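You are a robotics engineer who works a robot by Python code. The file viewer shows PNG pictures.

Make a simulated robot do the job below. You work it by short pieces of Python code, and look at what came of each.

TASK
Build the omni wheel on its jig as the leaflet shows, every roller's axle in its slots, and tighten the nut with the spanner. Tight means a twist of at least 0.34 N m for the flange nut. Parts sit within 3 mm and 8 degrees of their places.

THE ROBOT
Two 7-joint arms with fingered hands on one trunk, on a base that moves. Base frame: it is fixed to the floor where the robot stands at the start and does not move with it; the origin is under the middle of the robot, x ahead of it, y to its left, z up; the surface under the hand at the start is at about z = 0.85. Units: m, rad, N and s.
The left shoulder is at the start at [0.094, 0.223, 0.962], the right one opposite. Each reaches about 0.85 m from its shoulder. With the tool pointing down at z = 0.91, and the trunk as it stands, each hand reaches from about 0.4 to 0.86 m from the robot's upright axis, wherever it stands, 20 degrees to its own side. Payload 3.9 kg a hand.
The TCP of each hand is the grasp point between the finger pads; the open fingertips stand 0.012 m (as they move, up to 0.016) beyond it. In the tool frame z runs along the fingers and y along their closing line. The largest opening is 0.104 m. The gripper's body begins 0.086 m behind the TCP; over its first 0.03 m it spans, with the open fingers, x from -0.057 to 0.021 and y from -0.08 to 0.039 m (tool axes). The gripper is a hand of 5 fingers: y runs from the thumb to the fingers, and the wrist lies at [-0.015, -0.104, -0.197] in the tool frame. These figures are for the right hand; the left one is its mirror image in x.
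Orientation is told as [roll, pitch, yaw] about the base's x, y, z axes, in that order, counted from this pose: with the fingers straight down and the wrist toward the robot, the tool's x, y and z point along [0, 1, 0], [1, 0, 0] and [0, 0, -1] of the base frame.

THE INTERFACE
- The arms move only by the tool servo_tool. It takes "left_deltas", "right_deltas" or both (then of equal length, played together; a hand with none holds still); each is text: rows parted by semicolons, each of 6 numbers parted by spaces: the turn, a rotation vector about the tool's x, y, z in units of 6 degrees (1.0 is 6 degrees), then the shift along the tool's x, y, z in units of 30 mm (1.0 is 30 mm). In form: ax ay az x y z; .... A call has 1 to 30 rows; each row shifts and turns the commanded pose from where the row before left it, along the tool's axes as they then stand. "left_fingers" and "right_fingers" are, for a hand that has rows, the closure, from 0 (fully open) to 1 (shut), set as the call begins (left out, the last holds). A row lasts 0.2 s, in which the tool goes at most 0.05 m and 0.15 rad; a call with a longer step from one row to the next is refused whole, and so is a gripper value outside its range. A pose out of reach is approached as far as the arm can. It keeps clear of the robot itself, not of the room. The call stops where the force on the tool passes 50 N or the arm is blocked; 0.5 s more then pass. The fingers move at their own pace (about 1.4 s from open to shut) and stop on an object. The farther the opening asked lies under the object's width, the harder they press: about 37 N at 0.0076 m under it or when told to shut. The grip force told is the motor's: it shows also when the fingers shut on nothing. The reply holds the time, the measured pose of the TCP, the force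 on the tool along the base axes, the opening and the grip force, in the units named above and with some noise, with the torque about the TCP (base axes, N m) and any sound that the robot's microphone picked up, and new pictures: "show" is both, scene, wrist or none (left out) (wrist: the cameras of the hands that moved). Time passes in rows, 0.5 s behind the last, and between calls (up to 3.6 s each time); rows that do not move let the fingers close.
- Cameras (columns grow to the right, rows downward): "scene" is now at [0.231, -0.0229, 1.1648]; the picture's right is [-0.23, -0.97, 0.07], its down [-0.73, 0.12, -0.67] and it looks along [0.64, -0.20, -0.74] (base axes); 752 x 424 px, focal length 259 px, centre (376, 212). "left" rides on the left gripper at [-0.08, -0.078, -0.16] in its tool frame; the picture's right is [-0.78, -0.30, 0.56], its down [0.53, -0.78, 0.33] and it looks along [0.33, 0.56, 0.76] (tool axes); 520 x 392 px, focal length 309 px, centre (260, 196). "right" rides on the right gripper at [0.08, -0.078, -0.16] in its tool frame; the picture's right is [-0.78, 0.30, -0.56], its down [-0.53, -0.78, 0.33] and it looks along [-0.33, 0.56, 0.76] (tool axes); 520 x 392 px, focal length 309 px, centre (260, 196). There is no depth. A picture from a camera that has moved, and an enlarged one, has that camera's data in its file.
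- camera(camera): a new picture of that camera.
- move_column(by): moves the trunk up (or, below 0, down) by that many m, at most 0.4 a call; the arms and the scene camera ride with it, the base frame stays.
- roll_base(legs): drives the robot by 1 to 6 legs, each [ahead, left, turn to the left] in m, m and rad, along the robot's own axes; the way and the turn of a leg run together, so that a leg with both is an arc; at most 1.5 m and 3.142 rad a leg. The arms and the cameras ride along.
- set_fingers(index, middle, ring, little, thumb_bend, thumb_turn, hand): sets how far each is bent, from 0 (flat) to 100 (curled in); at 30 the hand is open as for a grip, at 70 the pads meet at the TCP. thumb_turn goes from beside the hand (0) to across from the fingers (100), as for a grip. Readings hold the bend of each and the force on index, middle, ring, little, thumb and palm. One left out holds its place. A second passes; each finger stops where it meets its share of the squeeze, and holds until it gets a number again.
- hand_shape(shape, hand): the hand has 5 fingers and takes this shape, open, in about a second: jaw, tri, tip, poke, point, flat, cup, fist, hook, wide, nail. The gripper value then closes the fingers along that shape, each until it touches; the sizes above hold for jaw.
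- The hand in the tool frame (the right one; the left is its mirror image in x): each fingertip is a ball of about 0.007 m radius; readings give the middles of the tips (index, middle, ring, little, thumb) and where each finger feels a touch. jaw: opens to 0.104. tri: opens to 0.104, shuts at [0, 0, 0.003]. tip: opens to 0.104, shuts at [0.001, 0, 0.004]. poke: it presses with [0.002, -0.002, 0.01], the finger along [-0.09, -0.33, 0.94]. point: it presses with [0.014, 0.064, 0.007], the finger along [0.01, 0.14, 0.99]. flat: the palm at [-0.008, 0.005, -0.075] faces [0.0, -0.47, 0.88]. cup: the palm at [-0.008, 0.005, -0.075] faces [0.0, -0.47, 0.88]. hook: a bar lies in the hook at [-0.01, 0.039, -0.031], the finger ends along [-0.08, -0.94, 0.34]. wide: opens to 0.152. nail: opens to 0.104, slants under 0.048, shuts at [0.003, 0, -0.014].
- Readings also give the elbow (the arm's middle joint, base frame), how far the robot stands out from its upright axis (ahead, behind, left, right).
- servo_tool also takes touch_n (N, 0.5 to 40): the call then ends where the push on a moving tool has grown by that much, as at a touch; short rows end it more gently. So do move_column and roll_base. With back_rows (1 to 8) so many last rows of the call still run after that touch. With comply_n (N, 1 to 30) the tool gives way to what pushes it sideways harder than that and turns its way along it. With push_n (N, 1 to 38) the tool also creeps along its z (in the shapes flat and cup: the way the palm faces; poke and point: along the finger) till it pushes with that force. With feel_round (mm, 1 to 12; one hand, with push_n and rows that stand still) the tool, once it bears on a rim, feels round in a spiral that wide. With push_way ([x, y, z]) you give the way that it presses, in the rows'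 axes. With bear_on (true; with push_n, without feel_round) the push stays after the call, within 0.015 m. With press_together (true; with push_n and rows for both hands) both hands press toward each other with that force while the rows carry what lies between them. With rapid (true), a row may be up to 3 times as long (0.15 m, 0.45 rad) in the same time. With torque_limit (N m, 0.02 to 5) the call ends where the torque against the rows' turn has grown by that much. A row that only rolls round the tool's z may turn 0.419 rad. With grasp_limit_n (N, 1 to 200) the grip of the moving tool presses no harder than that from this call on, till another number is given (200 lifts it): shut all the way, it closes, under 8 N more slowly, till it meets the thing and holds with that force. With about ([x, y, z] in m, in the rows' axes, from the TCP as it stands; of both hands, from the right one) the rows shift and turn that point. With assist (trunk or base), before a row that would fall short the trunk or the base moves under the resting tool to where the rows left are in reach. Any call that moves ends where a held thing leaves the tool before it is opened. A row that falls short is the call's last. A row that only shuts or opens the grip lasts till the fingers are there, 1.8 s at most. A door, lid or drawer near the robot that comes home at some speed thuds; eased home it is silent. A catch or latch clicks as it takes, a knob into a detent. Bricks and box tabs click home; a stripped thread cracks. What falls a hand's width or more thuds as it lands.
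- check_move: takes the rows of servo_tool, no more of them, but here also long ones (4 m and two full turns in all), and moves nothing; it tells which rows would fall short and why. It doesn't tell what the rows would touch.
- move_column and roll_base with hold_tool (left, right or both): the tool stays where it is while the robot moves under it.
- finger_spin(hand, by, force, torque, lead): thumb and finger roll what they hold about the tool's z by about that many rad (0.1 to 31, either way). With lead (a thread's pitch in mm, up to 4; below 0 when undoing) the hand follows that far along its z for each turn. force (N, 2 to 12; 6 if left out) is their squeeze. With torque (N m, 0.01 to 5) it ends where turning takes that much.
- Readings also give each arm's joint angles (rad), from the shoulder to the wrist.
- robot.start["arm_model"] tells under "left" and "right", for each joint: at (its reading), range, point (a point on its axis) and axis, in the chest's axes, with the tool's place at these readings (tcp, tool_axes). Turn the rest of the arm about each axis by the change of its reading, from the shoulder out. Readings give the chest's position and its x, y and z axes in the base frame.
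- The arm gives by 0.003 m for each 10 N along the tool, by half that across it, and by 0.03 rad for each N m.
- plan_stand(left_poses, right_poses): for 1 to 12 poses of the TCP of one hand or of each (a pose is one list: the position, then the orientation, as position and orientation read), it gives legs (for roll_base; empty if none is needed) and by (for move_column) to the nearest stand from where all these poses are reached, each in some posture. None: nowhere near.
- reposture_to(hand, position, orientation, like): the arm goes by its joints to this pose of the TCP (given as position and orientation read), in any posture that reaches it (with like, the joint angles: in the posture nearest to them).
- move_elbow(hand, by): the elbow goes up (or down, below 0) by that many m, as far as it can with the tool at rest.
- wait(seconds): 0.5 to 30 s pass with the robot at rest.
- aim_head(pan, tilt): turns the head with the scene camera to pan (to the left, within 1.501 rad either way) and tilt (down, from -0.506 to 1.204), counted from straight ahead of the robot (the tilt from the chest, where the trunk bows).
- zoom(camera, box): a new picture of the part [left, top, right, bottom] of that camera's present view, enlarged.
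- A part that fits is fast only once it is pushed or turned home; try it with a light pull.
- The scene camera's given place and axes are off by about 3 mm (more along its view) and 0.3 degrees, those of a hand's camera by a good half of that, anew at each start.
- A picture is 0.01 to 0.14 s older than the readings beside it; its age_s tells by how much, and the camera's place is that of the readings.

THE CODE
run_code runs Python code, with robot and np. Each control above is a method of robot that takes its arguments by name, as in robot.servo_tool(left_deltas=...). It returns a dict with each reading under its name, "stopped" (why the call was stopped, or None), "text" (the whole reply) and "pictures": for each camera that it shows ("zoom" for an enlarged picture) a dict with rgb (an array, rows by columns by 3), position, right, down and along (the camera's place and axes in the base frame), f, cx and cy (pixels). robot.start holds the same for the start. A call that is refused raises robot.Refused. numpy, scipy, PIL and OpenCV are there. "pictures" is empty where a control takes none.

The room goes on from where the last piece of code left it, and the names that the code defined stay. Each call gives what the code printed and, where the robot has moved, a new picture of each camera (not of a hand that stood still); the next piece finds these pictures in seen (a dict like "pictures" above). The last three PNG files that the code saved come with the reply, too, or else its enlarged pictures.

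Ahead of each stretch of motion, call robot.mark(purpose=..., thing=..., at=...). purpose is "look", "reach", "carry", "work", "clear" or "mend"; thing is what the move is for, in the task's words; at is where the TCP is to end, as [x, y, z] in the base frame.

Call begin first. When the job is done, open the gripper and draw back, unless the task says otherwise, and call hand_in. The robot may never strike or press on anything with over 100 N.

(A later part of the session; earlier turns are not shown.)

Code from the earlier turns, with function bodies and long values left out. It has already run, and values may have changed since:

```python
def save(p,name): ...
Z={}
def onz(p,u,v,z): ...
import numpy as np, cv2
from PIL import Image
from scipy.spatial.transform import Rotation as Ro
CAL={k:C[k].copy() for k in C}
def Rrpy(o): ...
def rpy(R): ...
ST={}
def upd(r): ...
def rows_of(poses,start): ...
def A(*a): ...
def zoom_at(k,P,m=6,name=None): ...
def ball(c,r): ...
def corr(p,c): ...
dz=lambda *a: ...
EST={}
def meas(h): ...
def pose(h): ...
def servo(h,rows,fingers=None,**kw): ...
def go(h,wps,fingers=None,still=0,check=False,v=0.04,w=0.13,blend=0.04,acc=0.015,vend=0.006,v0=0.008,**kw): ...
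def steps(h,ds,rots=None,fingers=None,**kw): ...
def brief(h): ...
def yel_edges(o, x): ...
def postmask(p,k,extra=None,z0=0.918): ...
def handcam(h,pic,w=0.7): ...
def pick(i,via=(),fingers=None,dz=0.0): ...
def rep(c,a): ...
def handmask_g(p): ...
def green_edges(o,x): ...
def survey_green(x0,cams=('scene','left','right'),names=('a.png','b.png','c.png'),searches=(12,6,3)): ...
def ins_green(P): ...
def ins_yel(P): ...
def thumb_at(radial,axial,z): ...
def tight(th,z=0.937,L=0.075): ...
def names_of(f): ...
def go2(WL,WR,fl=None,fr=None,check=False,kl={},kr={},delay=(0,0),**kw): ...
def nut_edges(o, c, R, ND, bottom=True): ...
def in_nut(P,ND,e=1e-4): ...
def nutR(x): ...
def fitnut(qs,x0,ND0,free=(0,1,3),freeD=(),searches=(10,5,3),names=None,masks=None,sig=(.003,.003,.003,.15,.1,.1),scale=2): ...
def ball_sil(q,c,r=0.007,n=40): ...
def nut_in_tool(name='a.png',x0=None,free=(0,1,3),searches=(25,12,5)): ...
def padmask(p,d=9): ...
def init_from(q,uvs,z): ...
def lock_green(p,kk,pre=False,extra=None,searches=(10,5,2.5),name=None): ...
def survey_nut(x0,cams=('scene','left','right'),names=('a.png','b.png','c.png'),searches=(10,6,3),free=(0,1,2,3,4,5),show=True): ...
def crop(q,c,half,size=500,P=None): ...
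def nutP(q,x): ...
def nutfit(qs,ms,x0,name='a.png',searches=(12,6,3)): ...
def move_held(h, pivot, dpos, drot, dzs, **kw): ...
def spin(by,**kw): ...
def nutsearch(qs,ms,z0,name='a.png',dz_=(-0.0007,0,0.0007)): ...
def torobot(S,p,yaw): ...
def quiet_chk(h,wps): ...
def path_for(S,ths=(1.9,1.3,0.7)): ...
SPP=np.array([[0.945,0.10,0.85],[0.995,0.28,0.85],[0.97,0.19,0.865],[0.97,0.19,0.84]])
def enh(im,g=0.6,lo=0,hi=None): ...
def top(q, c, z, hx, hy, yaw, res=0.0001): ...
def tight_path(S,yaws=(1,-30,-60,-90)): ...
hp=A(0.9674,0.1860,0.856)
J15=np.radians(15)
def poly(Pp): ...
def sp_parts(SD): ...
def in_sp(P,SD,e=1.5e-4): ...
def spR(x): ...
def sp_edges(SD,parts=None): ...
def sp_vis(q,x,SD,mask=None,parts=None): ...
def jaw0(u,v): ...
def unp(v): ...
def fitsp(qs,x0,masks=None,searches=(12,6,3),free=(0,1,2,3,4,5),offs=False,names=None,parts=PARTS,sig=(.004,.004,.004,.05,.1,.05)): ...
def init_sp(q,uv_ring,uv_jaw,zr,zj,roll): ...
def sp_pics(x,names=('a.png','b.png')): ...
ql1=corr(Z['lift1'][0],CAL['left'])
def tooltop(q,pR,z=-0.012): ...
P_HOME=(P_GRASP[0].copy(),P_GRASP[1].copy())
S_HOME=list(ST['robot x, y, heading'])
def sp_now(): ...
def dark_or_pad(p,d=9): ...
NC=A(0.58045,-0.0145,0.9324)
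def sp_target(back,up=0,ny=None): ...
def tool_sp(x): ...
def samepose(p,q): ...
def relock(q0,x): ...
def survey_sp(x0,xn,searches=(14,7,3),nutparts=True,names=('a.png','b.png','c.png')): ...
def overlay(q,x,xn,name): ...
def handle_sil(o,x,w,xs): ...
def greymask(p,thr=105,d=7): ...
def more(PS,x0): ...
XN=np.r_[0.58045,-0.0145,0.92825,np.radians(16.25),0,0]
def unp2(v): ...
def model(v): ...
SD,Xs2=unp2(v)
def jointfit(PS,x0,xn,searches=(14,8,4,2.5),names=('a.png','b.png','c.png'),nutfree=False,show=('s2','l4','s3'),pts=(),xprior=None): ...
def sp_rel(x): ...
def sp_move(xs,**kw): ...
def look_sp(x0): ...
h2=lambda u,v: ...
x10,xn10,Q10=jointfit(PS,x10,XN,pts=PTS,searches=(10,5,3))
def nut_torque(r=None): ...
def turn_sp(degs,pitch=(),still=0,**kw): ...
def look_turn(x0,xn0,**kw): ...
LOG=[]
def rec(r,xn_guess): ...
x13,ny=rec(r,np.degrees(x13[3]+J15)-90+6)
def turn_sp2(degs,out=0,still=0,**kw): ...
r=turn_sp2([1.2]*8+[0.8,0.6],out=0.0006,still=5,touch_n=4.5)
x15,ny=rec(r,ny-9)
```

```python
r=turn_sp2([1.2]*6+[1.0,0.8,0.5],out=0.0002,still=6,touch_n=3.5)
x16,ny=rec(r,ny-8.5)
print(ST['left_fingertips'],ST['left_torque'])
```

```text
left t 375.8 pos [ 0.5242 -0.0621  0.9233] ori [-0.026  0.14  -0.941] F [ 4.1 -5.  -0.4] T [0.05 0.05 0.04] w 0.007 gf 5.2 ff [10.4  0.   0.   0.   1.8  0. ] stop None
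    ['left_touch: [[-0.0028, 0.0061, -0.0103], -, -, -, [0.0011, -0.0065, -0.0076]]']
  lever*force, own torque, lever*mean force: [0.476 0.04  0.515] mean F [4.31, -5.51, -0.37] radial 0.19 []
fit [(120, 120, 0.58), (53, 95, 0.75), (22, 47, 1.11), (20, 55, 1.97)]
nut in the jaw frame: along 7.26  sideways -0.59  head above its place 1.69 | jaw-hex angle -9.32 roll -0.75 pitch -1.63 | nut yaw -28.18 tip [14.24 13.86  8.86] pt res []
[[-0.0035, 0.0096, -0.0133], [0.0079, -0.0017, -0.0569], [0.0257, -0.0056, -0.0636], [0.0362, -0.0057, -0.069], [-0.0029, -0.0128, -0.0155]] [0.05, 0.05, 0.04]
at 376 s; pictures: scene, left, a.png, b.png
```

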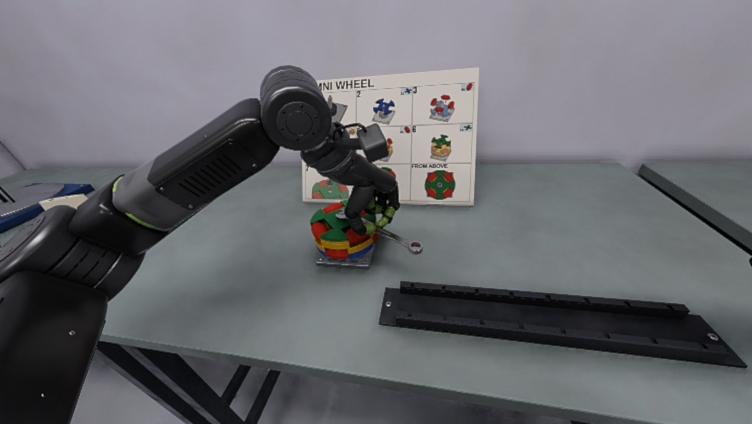

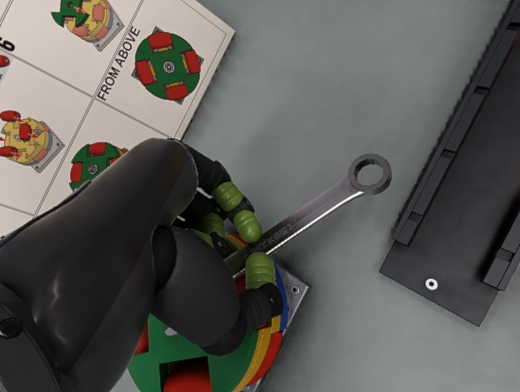

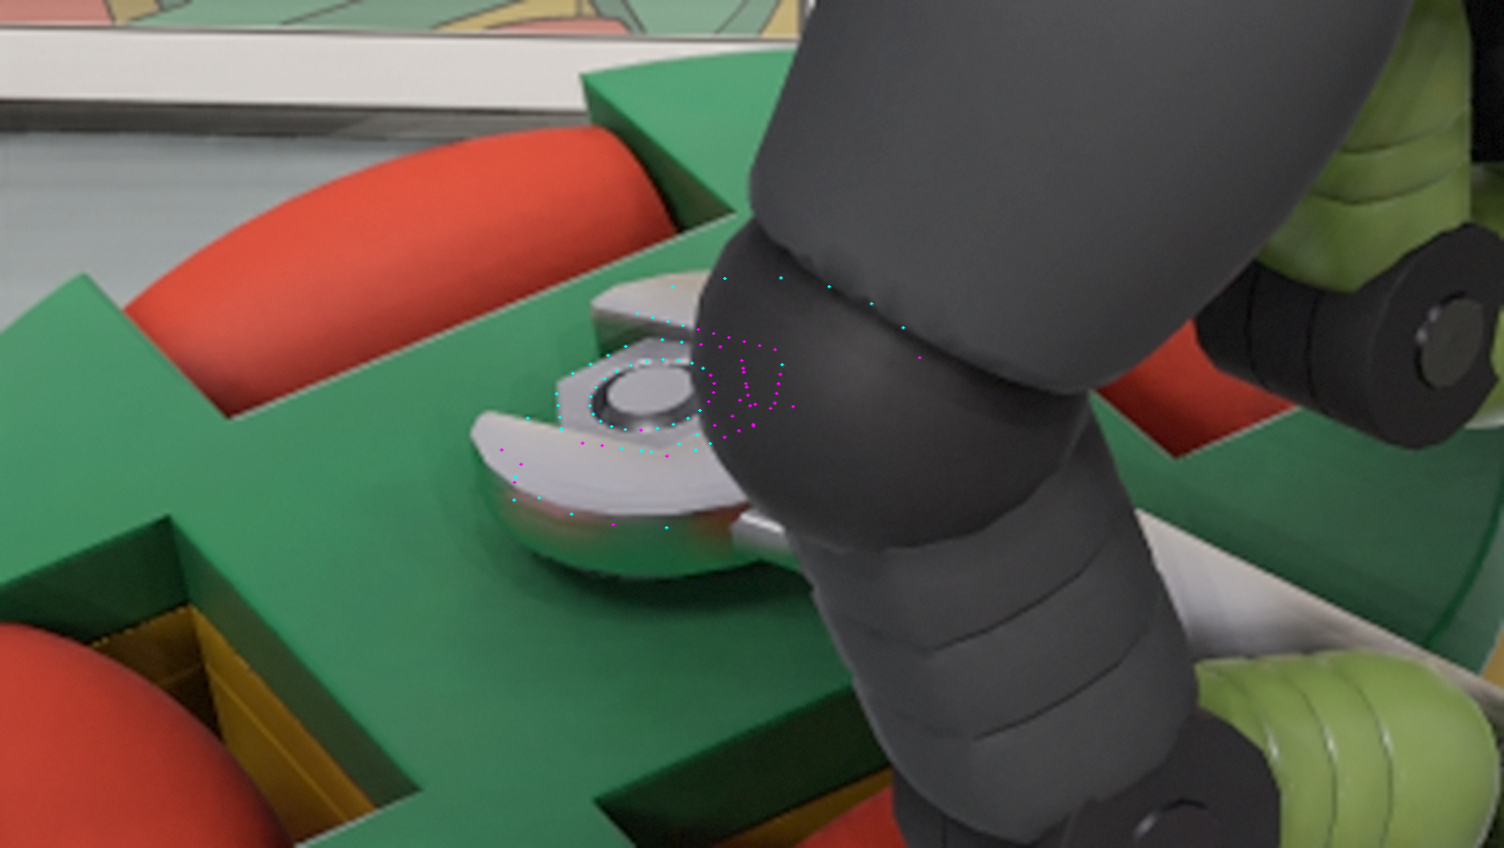

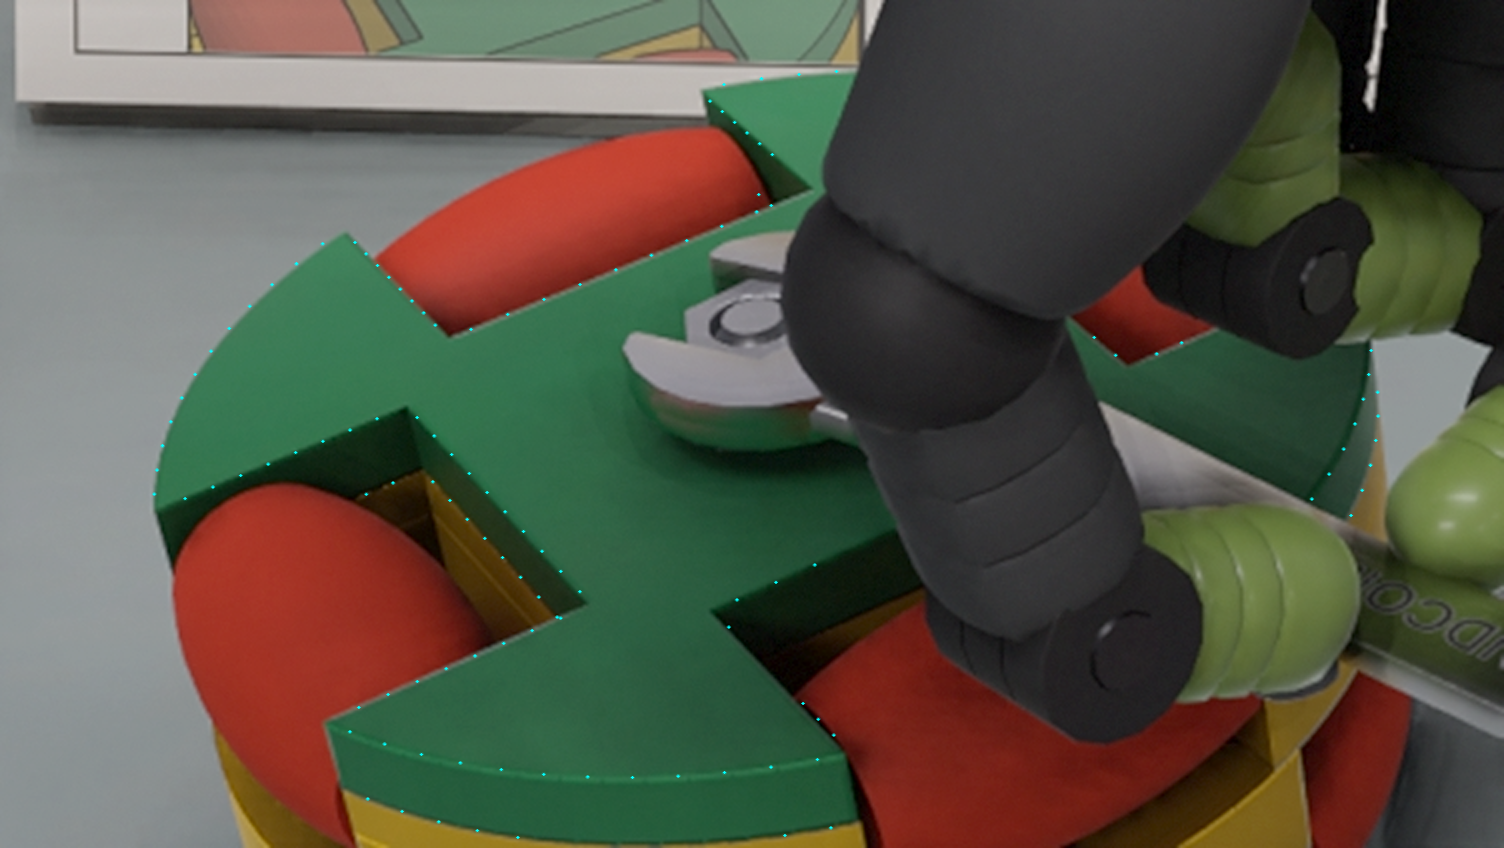

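```python
robot.mark(purpose='clear',thing='spanner off the flange nut',at=[0.517,-0.085,0.96])
r=turn_sp2([-1.2,-1.5,-1.3,-1.0],still=3)
print(ST['left_fingertips'])
x17=sp_now();PS=survey_sp(x17,XN);Image.fromarray(PS['s2']['rgb']).resize((1504,848),Image.BICUBIC).save('a.png')
p_,R_=pose('left')
ql4=corr(handcam('left',zoom_at('left',np.vstack([ball(p_+R_@A(-0.078,0,-0.012),0.02),ball(p_+R_@A(0.01,0,-0.012),0.015)]),3)),CAL['left'])
Image.fromarray(np.vstack([enh(tooltop(ql1,Z['lift1'][2])),enh(tooltop(ql4,pose('left')))])).save('b.png')
```

```text
left t 377.2 pos [ 0.527  -0.0653  0.9224] ori [-0.022  0.141 -0.855] F [-0.2 -0.4 -0.4] T [0.   0.01 0.  ] w 0.0066 gf 5.1 ff [7.3 0.  0.1 0.1 4.9 0. ] stop None
    ['left_touch: [[-0.0007, 0.0046, -0.0086], -, -, -, [-0.0001, -0.0086, -0.0077]]']
  lever*force, own torque, lever*mean force: [0.011 0.    0.007] mean F [-0.62, -0.72, -0.55] radial 0.95 []
[[-0.0036, 0.0097, -0.013], [0.0079, -0.0017, -0.0569], [0.0257, -0.0056, -0.0636], [0.0362, -0.0057, -0.069], [-0.0019, -0.0137, -0.0152]]
at 377 s; pictures: scene, left, a.png, b.png
```

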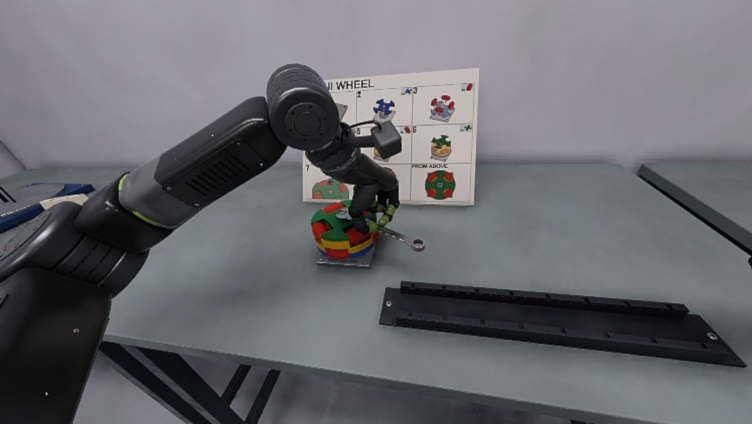

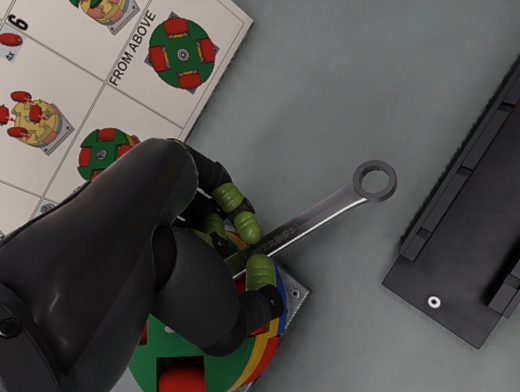

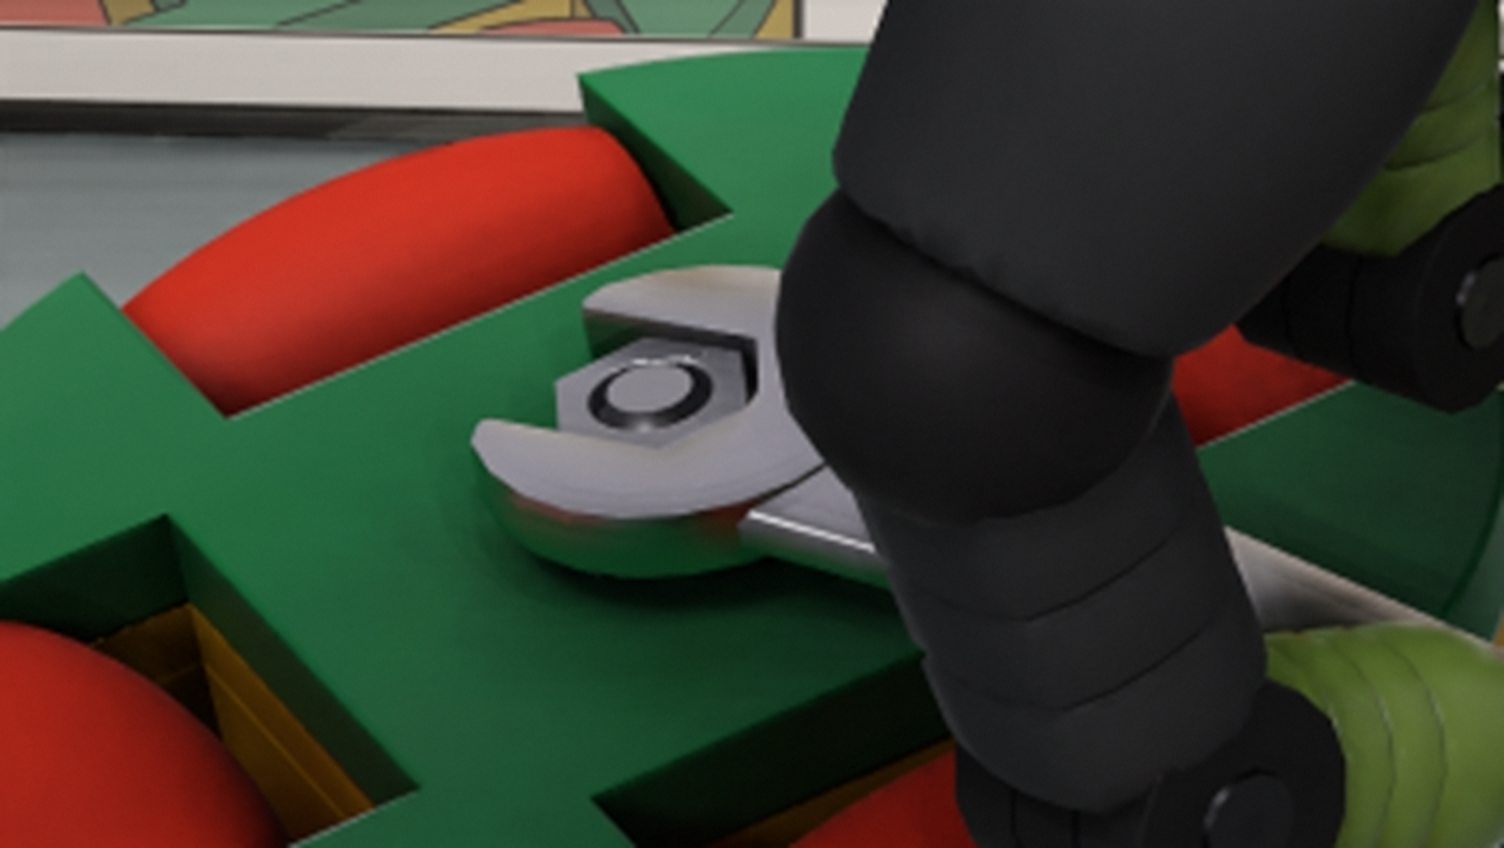

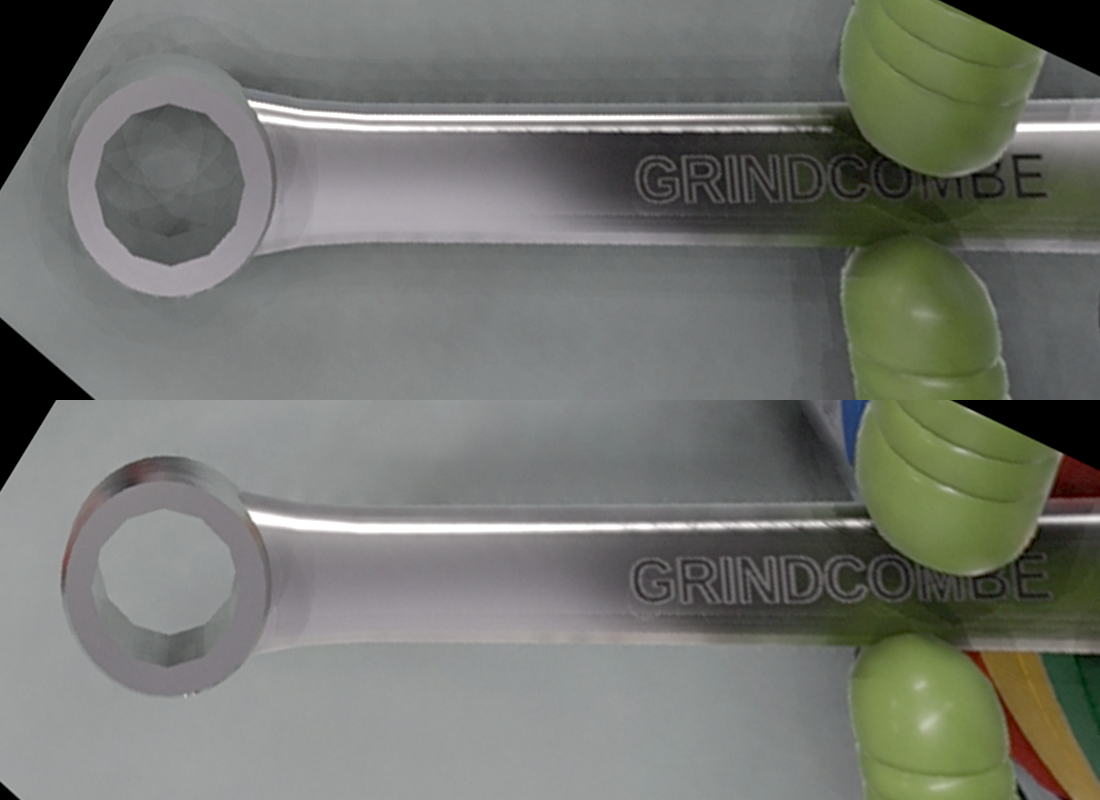

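```python
e_=-A(np.cos(np.radians(58.5)),np.sin(np.radians(58.5)),0)
ds=[e_*0.0015,e_*0.0025,e_*0.0035+A(0,0,0.0002),e_*0.0045+A(0,0,0.0005),e_*0.0045+A(0,0,0.0015),e_*0.003+A(0,0,0.004)]
r=steps('left',ds,touch_n=3.5)
PS=survey_sp(sp_now(),XN);save(PS['s1'],'a.png')
```

```text
left t 378.9 pos [ 0.5157 -0.0822  0.9303] ori [-0.022  0.14  -0.855] F [ 0.4  0.1 -1.3] T [-0.02  0.02 -0.01] w 0.006 gf 4.6 ff [5.8 0.  0.1 0.  4.8 0.1] stop None
    ['left_touch: [[-0.0018, 0.0014, -0.0103], -, -, -, [-0.0025, -0.0088, -0.0068]]']
at 379 s; pictures: scene, left, a.png
```

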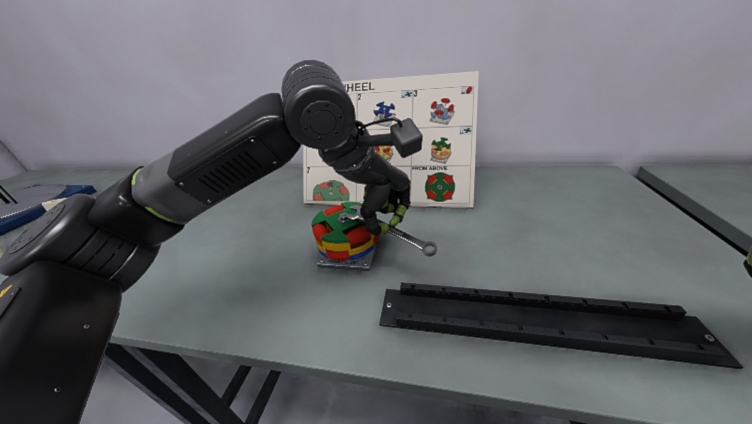

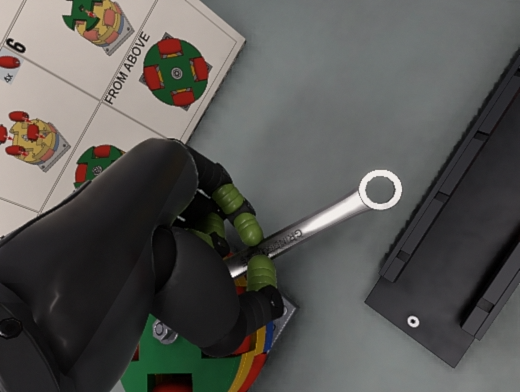

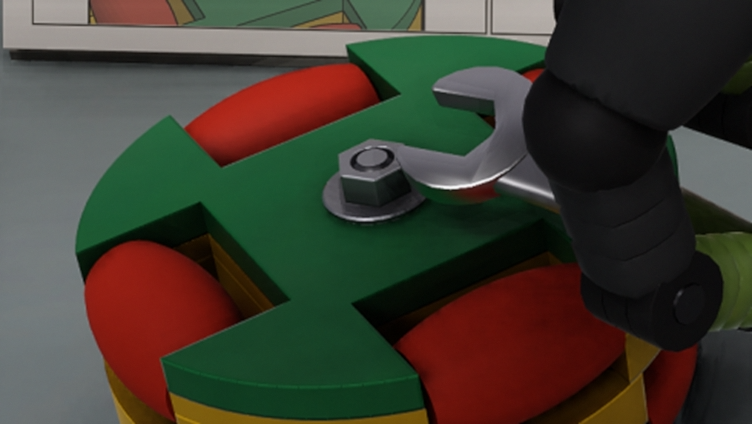

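```python
p_,R_=pose('left')
ql5=corr(handcam('left',zoom_at('left',np.vstack([ball(p_+R_@A(-0.078,0,-0.012),0.022),ball(p_+R_@A(0.01,0,-0.012),0.015)]),3)),CAL['left'])
Image.fromarray(np.vstack([enh(tooltop(ql4,pose('left'))) if False else enh(tooltop(ql1,Z['lift1'][2])),enh(tooltop(ql5,pose('left')))])).save('b.png')
pf=zoom_at('scene',ball(p_+A(0,0,0.01),0.022),3,'c.png')
x18=sp_now();rc=x18[:3]+spR(x18)@A(-SD[0],0,0)
pw=zoom_at('scene',np.vstack([ball(rc,0.025),ball(x18[:3],0.025)]),3,'a.png');print(ST['left_fingertips'])
```

```text
[[-0.004, 0.0073, -0.0153], [0.0079, -0.0017, -0.0569], [0.0257, -0.0056, -0.0636], [0.0362, -0.0057, -0.069], [-0.0013, -0.0135, -0.0147]]
at 379 s; pictures: b.png, c.png, a.png
```

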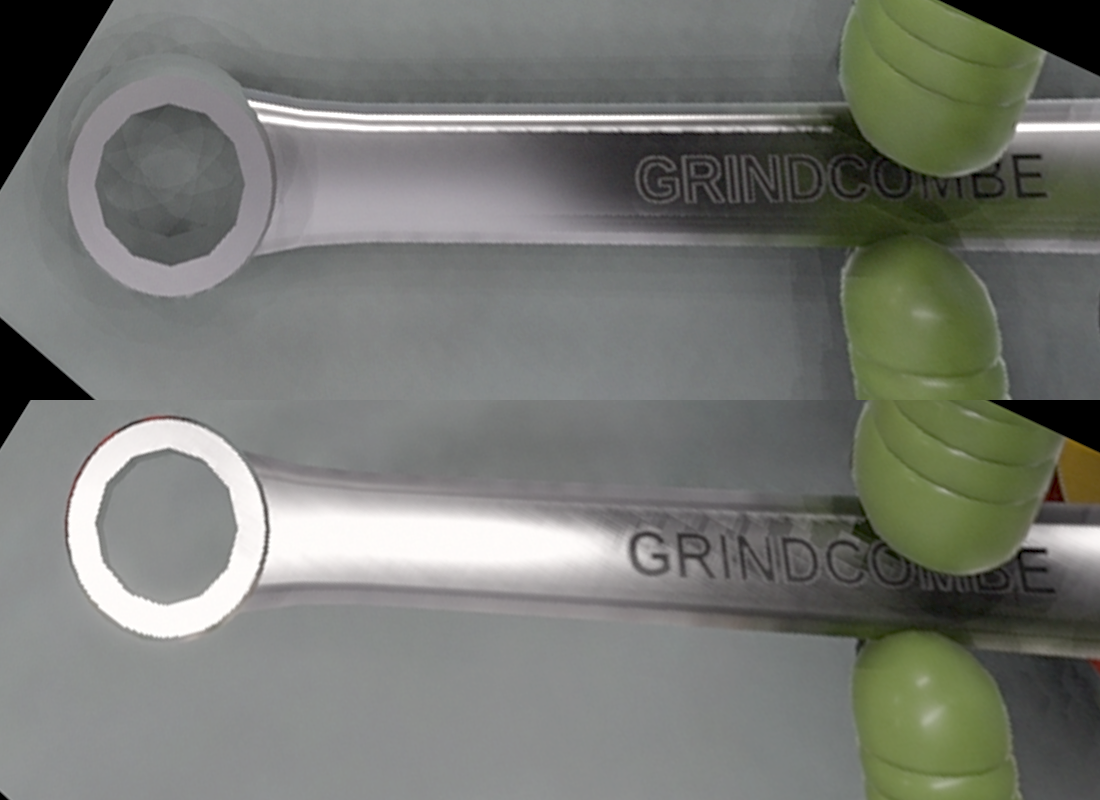

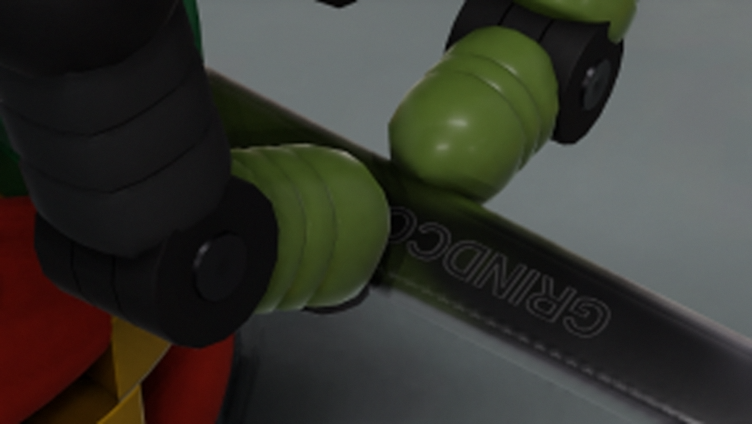

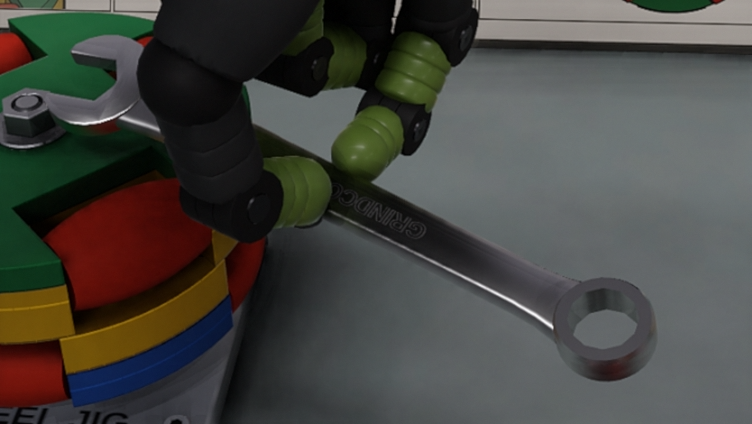

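```python
qw=corr(pw,CAL['scene'])
x0=init_sp(qw,(607,319),(107,75),0.935,0.9395,np.radians(-18));print(x0[:3],np.degrees(x0[3:]),x18[:3],np.degrees(x18[3:]))
xa=fitsp([qw],x0,masks=[dark_or_pad(qw)],searches=(12,6,3),names=['a.png']);print(xa[:3],np.degrees(xa[3:]))
xb=fitsp([qw,ql5],xa,masks=[dark_or_pad(qw),None],searches=(12,6,3),offs=True,names=['a.png','b.png']);print(xb[:3],np.degrees(xb[3:]))
g=sp_rel(xb);e=Ro.from_matrix(np.diag([1,-1,-1.])@g[1]).as_euler('ZYX',degrees=True);print('in hand yaw,pitch,roll',e)
t=(-0.0025-g[0][0])/g[1][0,0];c_=g[0]+g[1][:,0]*t;print('section centre',c_*1000)
for nm,P_ in (('index',A(-0.0018,0.0014,-0.0103)),('thumb',A(-0.0025,-0.0088,-0.0068)),('index ball',A(-0.004,0.0073,-0.0153))): print(nm,(g[1].T@(P_-c_)*1000).round(1))
g0=sp_rel(x10) if False else None
```

```text
[ 0.5774 -0.0368  0.9395] [ 37.345  -18.      -1.6635] [ 0.5681 -0.0375  0.9388] [41.2133 -1.4889 -0.9498]
fit [(81, 101, 0.28)]
[ 0.5777 -0.037   0.9383] [ 37.5944 -22.1949  -1.3969]
fit [(79, 98, 0.37), (27, 65, 0.67)]
offsets mm [-0.48 -0.1  -0.29]
[ 0.5784 -0.037   0.9379] [ 37.6675 -22.146   -1.5118]
in hand yaw,pitch,roll [ -3.2282  -3.2292 -30.2156]
section centre [-2.5     0.0183 -6.7826]
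index [ 1.  -2.9  2.3]
thumb [-0.5  7.6  4.5]
index ball [ -0.6 -10.7   3.7]
at 379 s; pictures: a.png, b.png
```

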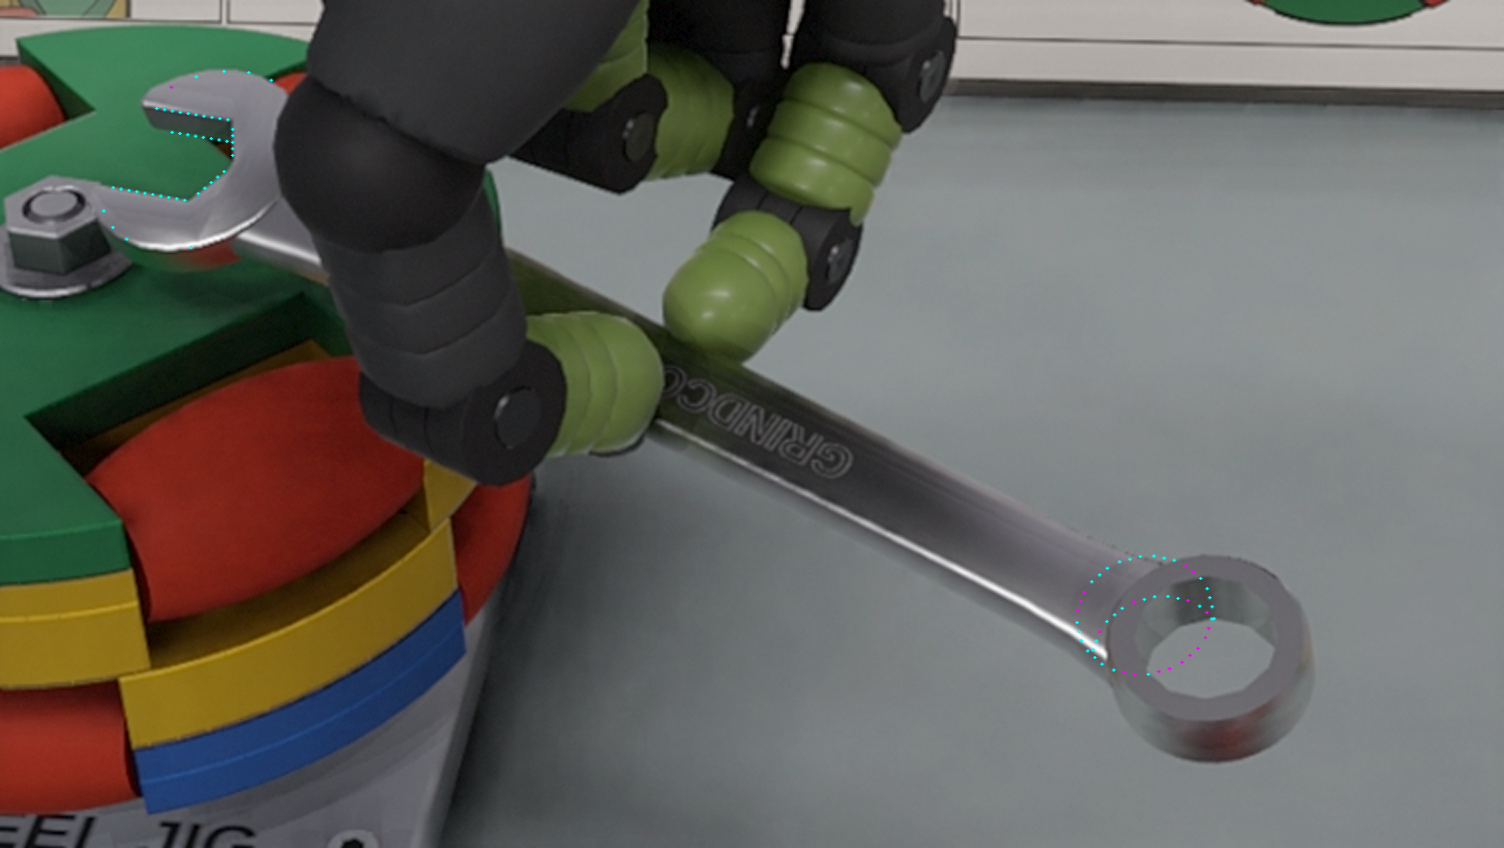

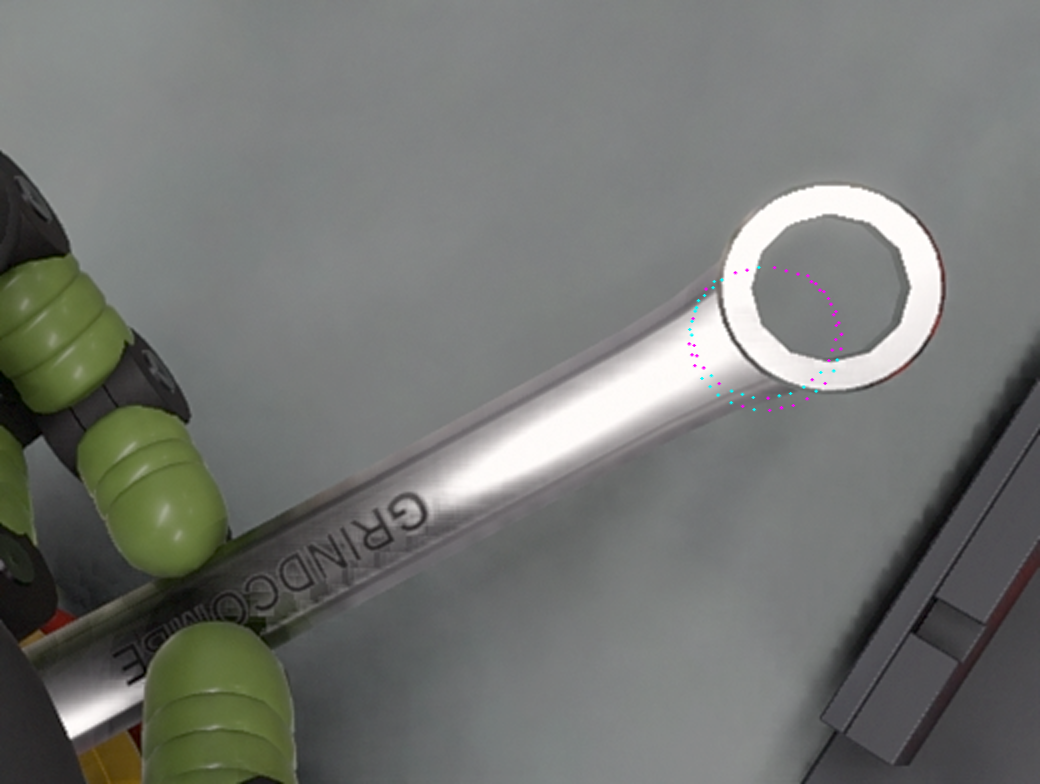

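```python
def tri2(obs):
    Aa=np.zeros((3,3));b=np.zeros(3)
    for q,u,v in obs:
        o=np.array(q['position']);d=onz(q,u,v,0.5)-o;d/=np.linalg.norm(d);M=np.eye(3)-np.outer(d,d);Aa+=M;b+=M@o
    return np.linalg.solve(Aa,b)
rt=tri2([(qw,606,318),(ql5,415.5,143.5)]);print('ring top',rt)
zs=np.linspace(0.93,0.96,301);J_=np.array([onz(qw,105,80,z) for z in zs]);jt=J_[np.argmin(abs(np.linalg.norm(J_-rt,axis=1)-SD[0]))];print('jaw top',jt)
d=jt-rt;x0=np.r_[jt,np.arctan2(d[1],d[0]),np.radians(-19),-np.arctan2(d[2]+0.0017,np.hypot(d[0],d[1]))];x0[:3]-=spR(x0)[:,2]*SD[2]
xb=fitsp([qw,ql5],x0,masks=[dark_or_pad(qw),None],searches=(20,12,6,3),offs=True,names=['a.png','b.png']);print(xb[:3],np.degrees(xb[3:]))
g=sp_rel(xb);e=Ro.from_matrix(np.diag([1,-1,-1.])@g[1]).as_euler('ZYX',degrees=True);print('in hand yaw,pitch,roll',e)
t=(-0.0025-g[0][0])/g[1][0,0];c_=g[0]+g[1][:,0]*t;print('section centre',c_*1000)
for nm,P_ in (('index',A(-0.0018,0.0014,-0.0103)),('thumb',A(-0.0025,-0.0088,-0.0068)),('index ball',A(-0.004,0.0073,-0.0153))): print(nm,(g[1].T@(P_-c_)*1000).round(1))
```

```text
ring top [ 0.4552 -0.1312  0.9388]
jaw top [ 0.5665 -0.0359  0.9477]
fit [(97, 99, 0.19), (63, 72, 0.21)]
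offsets mm [ 0.34 -1.42 -0.93]
[ 0.5681 -0.0365  0.9445] [ 40.1851 -19.3384  -3.7418]
in hand yaw,pitch,roll [ -0.4163  -5.0818 -27.4965]
section centre [ -2.5     -4.0716 -10.242 ]
index [ 0.7 -4.8 -2.5]
thumb [-0.3  5.8 -0.9]
index ball [ -1.  -12.5  -0.7]
at 379 s; pictures: a.png, b.png
```

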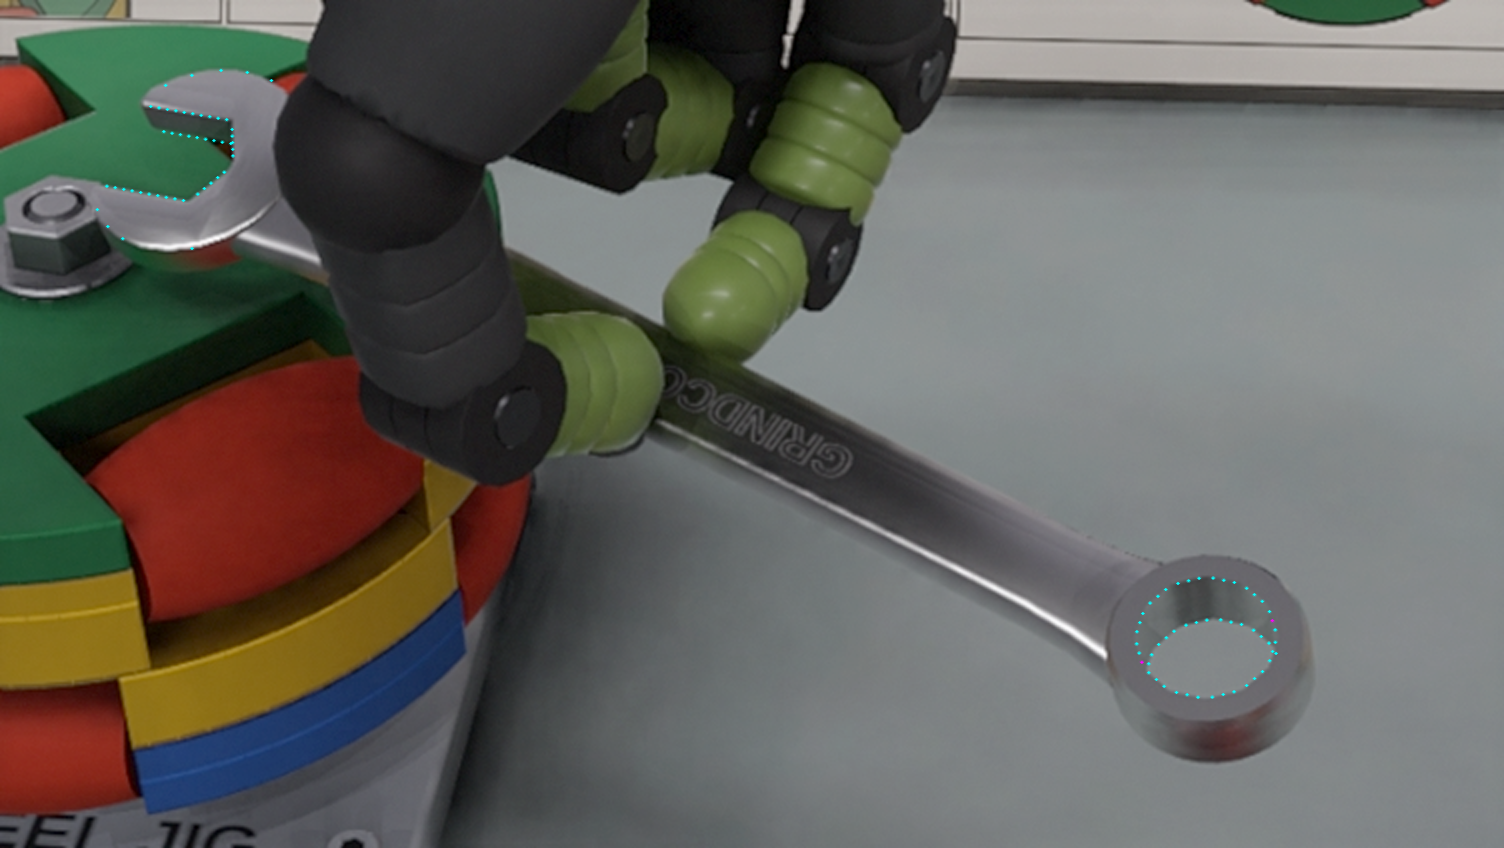

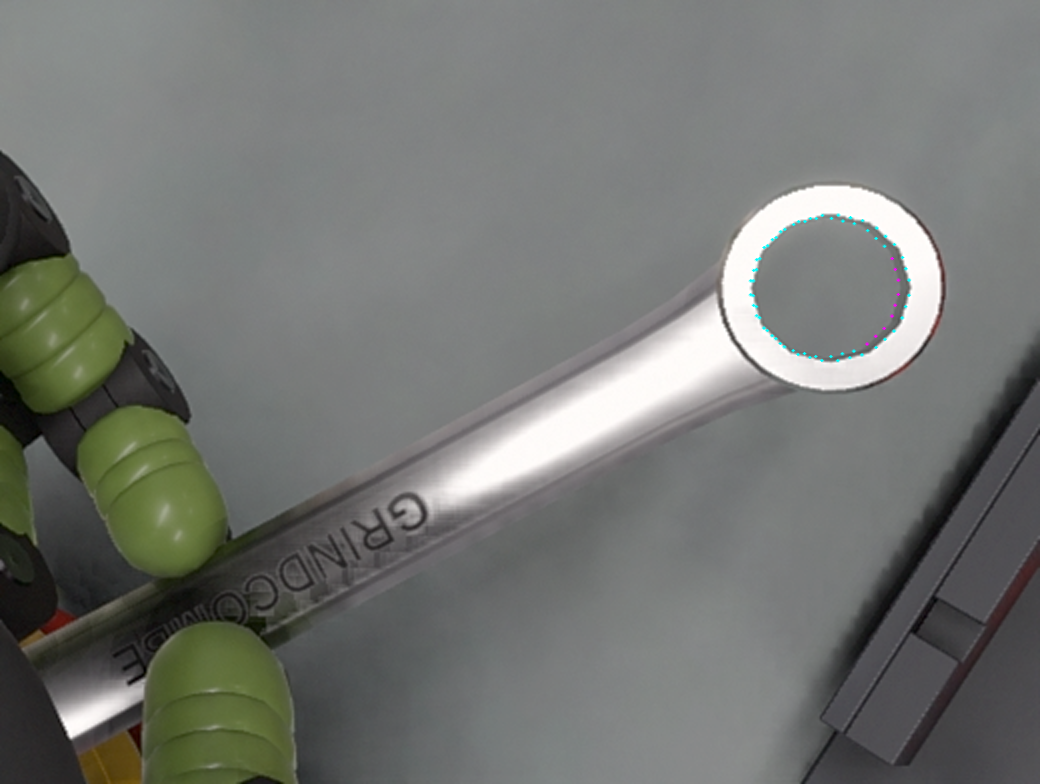

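```python
GS=sp_rel(xb)
p_,R_=pose('left');Rc_=Rrpy([0.0,0.0,-0.27])@(Rrpy([0,0,-0.855]).T@R_);print(rpy(Rc_))
W=[(p_+A(0.003,0.0,0.04),R_),(A(0.575,0.07,0.975),Rc_),(A(0.605,0.18,0.945),Rc_)]
print(quiet_chk('left',W))
robot.mark(purpose='carry',thing='spanner back to its place',at=list(P_HOME[0]))
r=go('left',W,v=0.035,acc=0.01,w=0.1,blend=0.04)
print(ST['left_fingertips'])
if ST['left_gripper_width']>0.003 and min(ST['left_finger forces'][0],ST['left_finger forces'][4])>2 and not r['stopped']:
    r=robot.roll_base(legs=[[0.15,0.16,0.0]]);upd(r)
    for h in ('left','right'): EST[h]=list(meas(h))+[1];brief(h)
    print(r['stopped'],ST['robot x, y, heading'],S_HOME,ST['left_fingertips'])
x19=sp_now();ql6,qs6=sp_pics(x19);save(qs6,'a.png');save(ql6,'b.png')
```

```text
[-0.0217  0.1422 -0.2677]
every row is in reach
left t 383.0 pos [0.6061 0.1788 0.9455] ori [-0.02   0.143 -0.274] F [ 0.   0.3 -0.1] T [-0.03 -0.02  0.01] w 0.0052 gf 5.1 ff [4.6 0.  0.  0.  4.3 0. ] stop None
    ['left_touch: [[-0.0033, 0.0031, -0.0109], -, -, -, [-0.0005, -0.0081, -0.0073]]']
    rows 14 read off mm [ 1.1 -1.2  0.5] deg [ 0.1   0.02 -0.37]
[[-0.0034, 0.0074, -0.0141], [0.0079, -0.0017, -0.0569], [0.0257, -0.0056, -0.0636], [0.0362, -0.0057, -0.069], [-0.0032, -0.0143, -0.0138]]
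left t 385.0 pos [0.81   0.2577 0.9433] ori [-0.023  0.143 -0.276] F [-0.3 -0.5 -1.3] T [ 0.01  0.02 -0.02] w 0.0055 gf 4.9 ff [5.6 0.  0.  0.1 5.4 0. ] stop None
    ['left_touch: [[-0.0031, 0.0032, -0.0111], -, -, -, [0.0004, -0.0075, -0.007]]']
right t 385.0 pos [ 0.4526 -0.3123  0.9898] ori [ 0.006 -0.004  0.743] F [ 0.8 -0.4  0.7] T [-0.05  0.03  0.  ] w 0.0611 gf 0.1 ff [0. 0. 0. 0. 0. 0.] stop None
None [0.1666, 0.1221, -0.454] [0.1654, 0.1298, -0.457] [[-0.0041, 0.0087, -0.0147], [0.0079, -0.0017, -0.0569], [0.0257, -0.0056, -0.0636], [0.0362, -0.0057, -0.069], [-0.0029, -0.0126, -0.0149]]
at 385 s; pictures: scene, right, left, a.png, b.png
```

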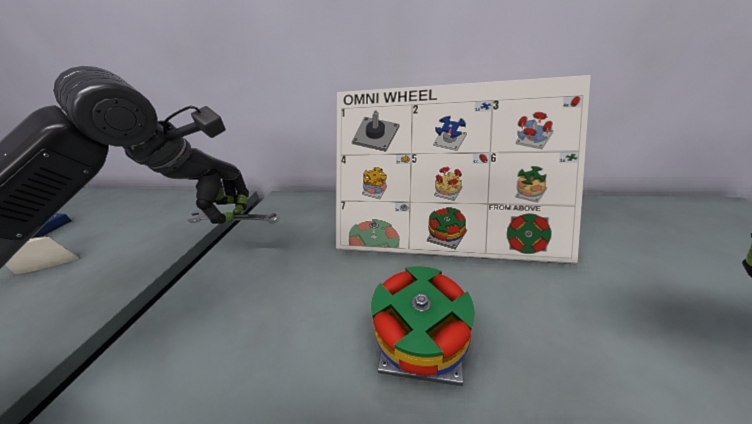

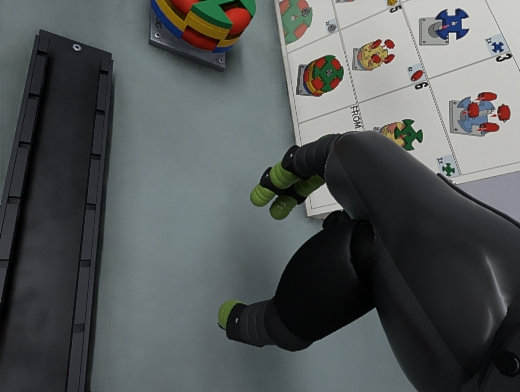

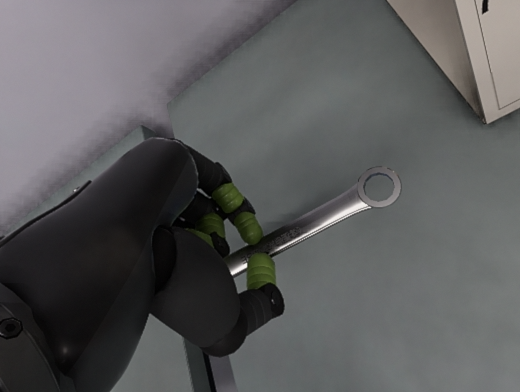

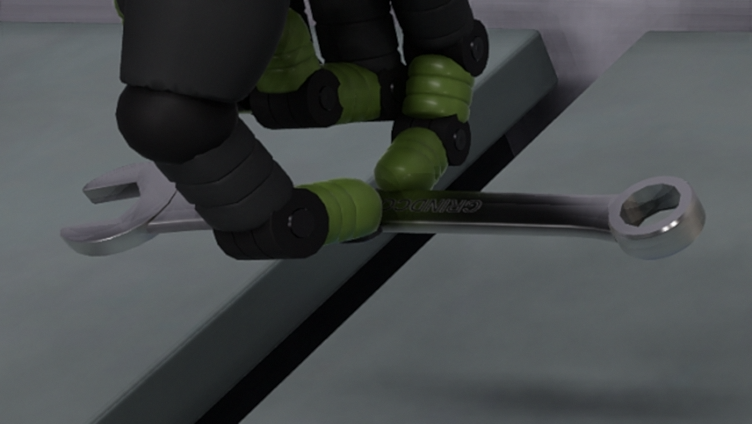

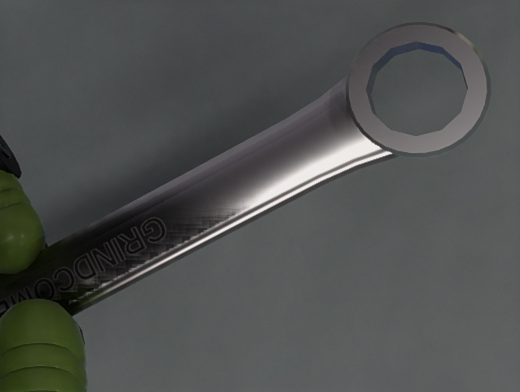

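```python
Rh=Rrpy([0.0,0.025,-0.269]);ph_=A(0.9695,0.1880,0.844)
W=[(ph_+A(-0.03,0.016,0.05),Rh),(ph_+A(0,0,0.014),Rh)]
print(quiet_chk('left',W+[(ph_,Rh)]))
r=go('left',W,v=0.035,acc=0.01,blend=0.03)
r=steps('left',dz(3,3,2.5,2,1.5,1,1,1),touch_n=2.5)
pl2=zoom_at('left',np.vstack([ball(A(0.9473,0.1137,0.855),0.016),ball(A(0.972,0.205,0.855),0.02)]),3,'a.png');ps2=zoom_at('scene',np.vstack([SPP,ball(hp,0.03)]),3,'b.png')
```

```text
every row is in reach
left t 387.2 pos [0.9701 0.1862 0.8599] ori [-0.003  0.027 -0.269] F [ 0.  -0.3 -0.8] T [-0.01 -0.02 -0.04] w 0.0055 gf 5.0 ff [5.5 0.  0.  0.  5.3 0. ] stop None
    ['left_touch: [[-0.0027, 0.0038, -0.0117], -, -, -, [0.0002, -0.0081, -0.0073]]']
    rows 9 read off mm [ 0.6 -1.8  1.9] deg [-0.14  0.16  0.  ]
left t 389.2 pos [0.9686 0.1861 0.8444] ori [-0.001  0.028 -0.268] F [0.2 0.1 1.8] T [0.03 0.05 0.  ] w 0.0063 gf 5.1 ff [7.2 0.1 0.  0.1 5.2 0. ] stop None
    ['left_touch: [[-0.0027, 0.0061, -0.0084], -, -, -, [0.0015, -0.0075, -0.0078]]']
at 389 s; pictures: scene, left, a.png, b.png
```

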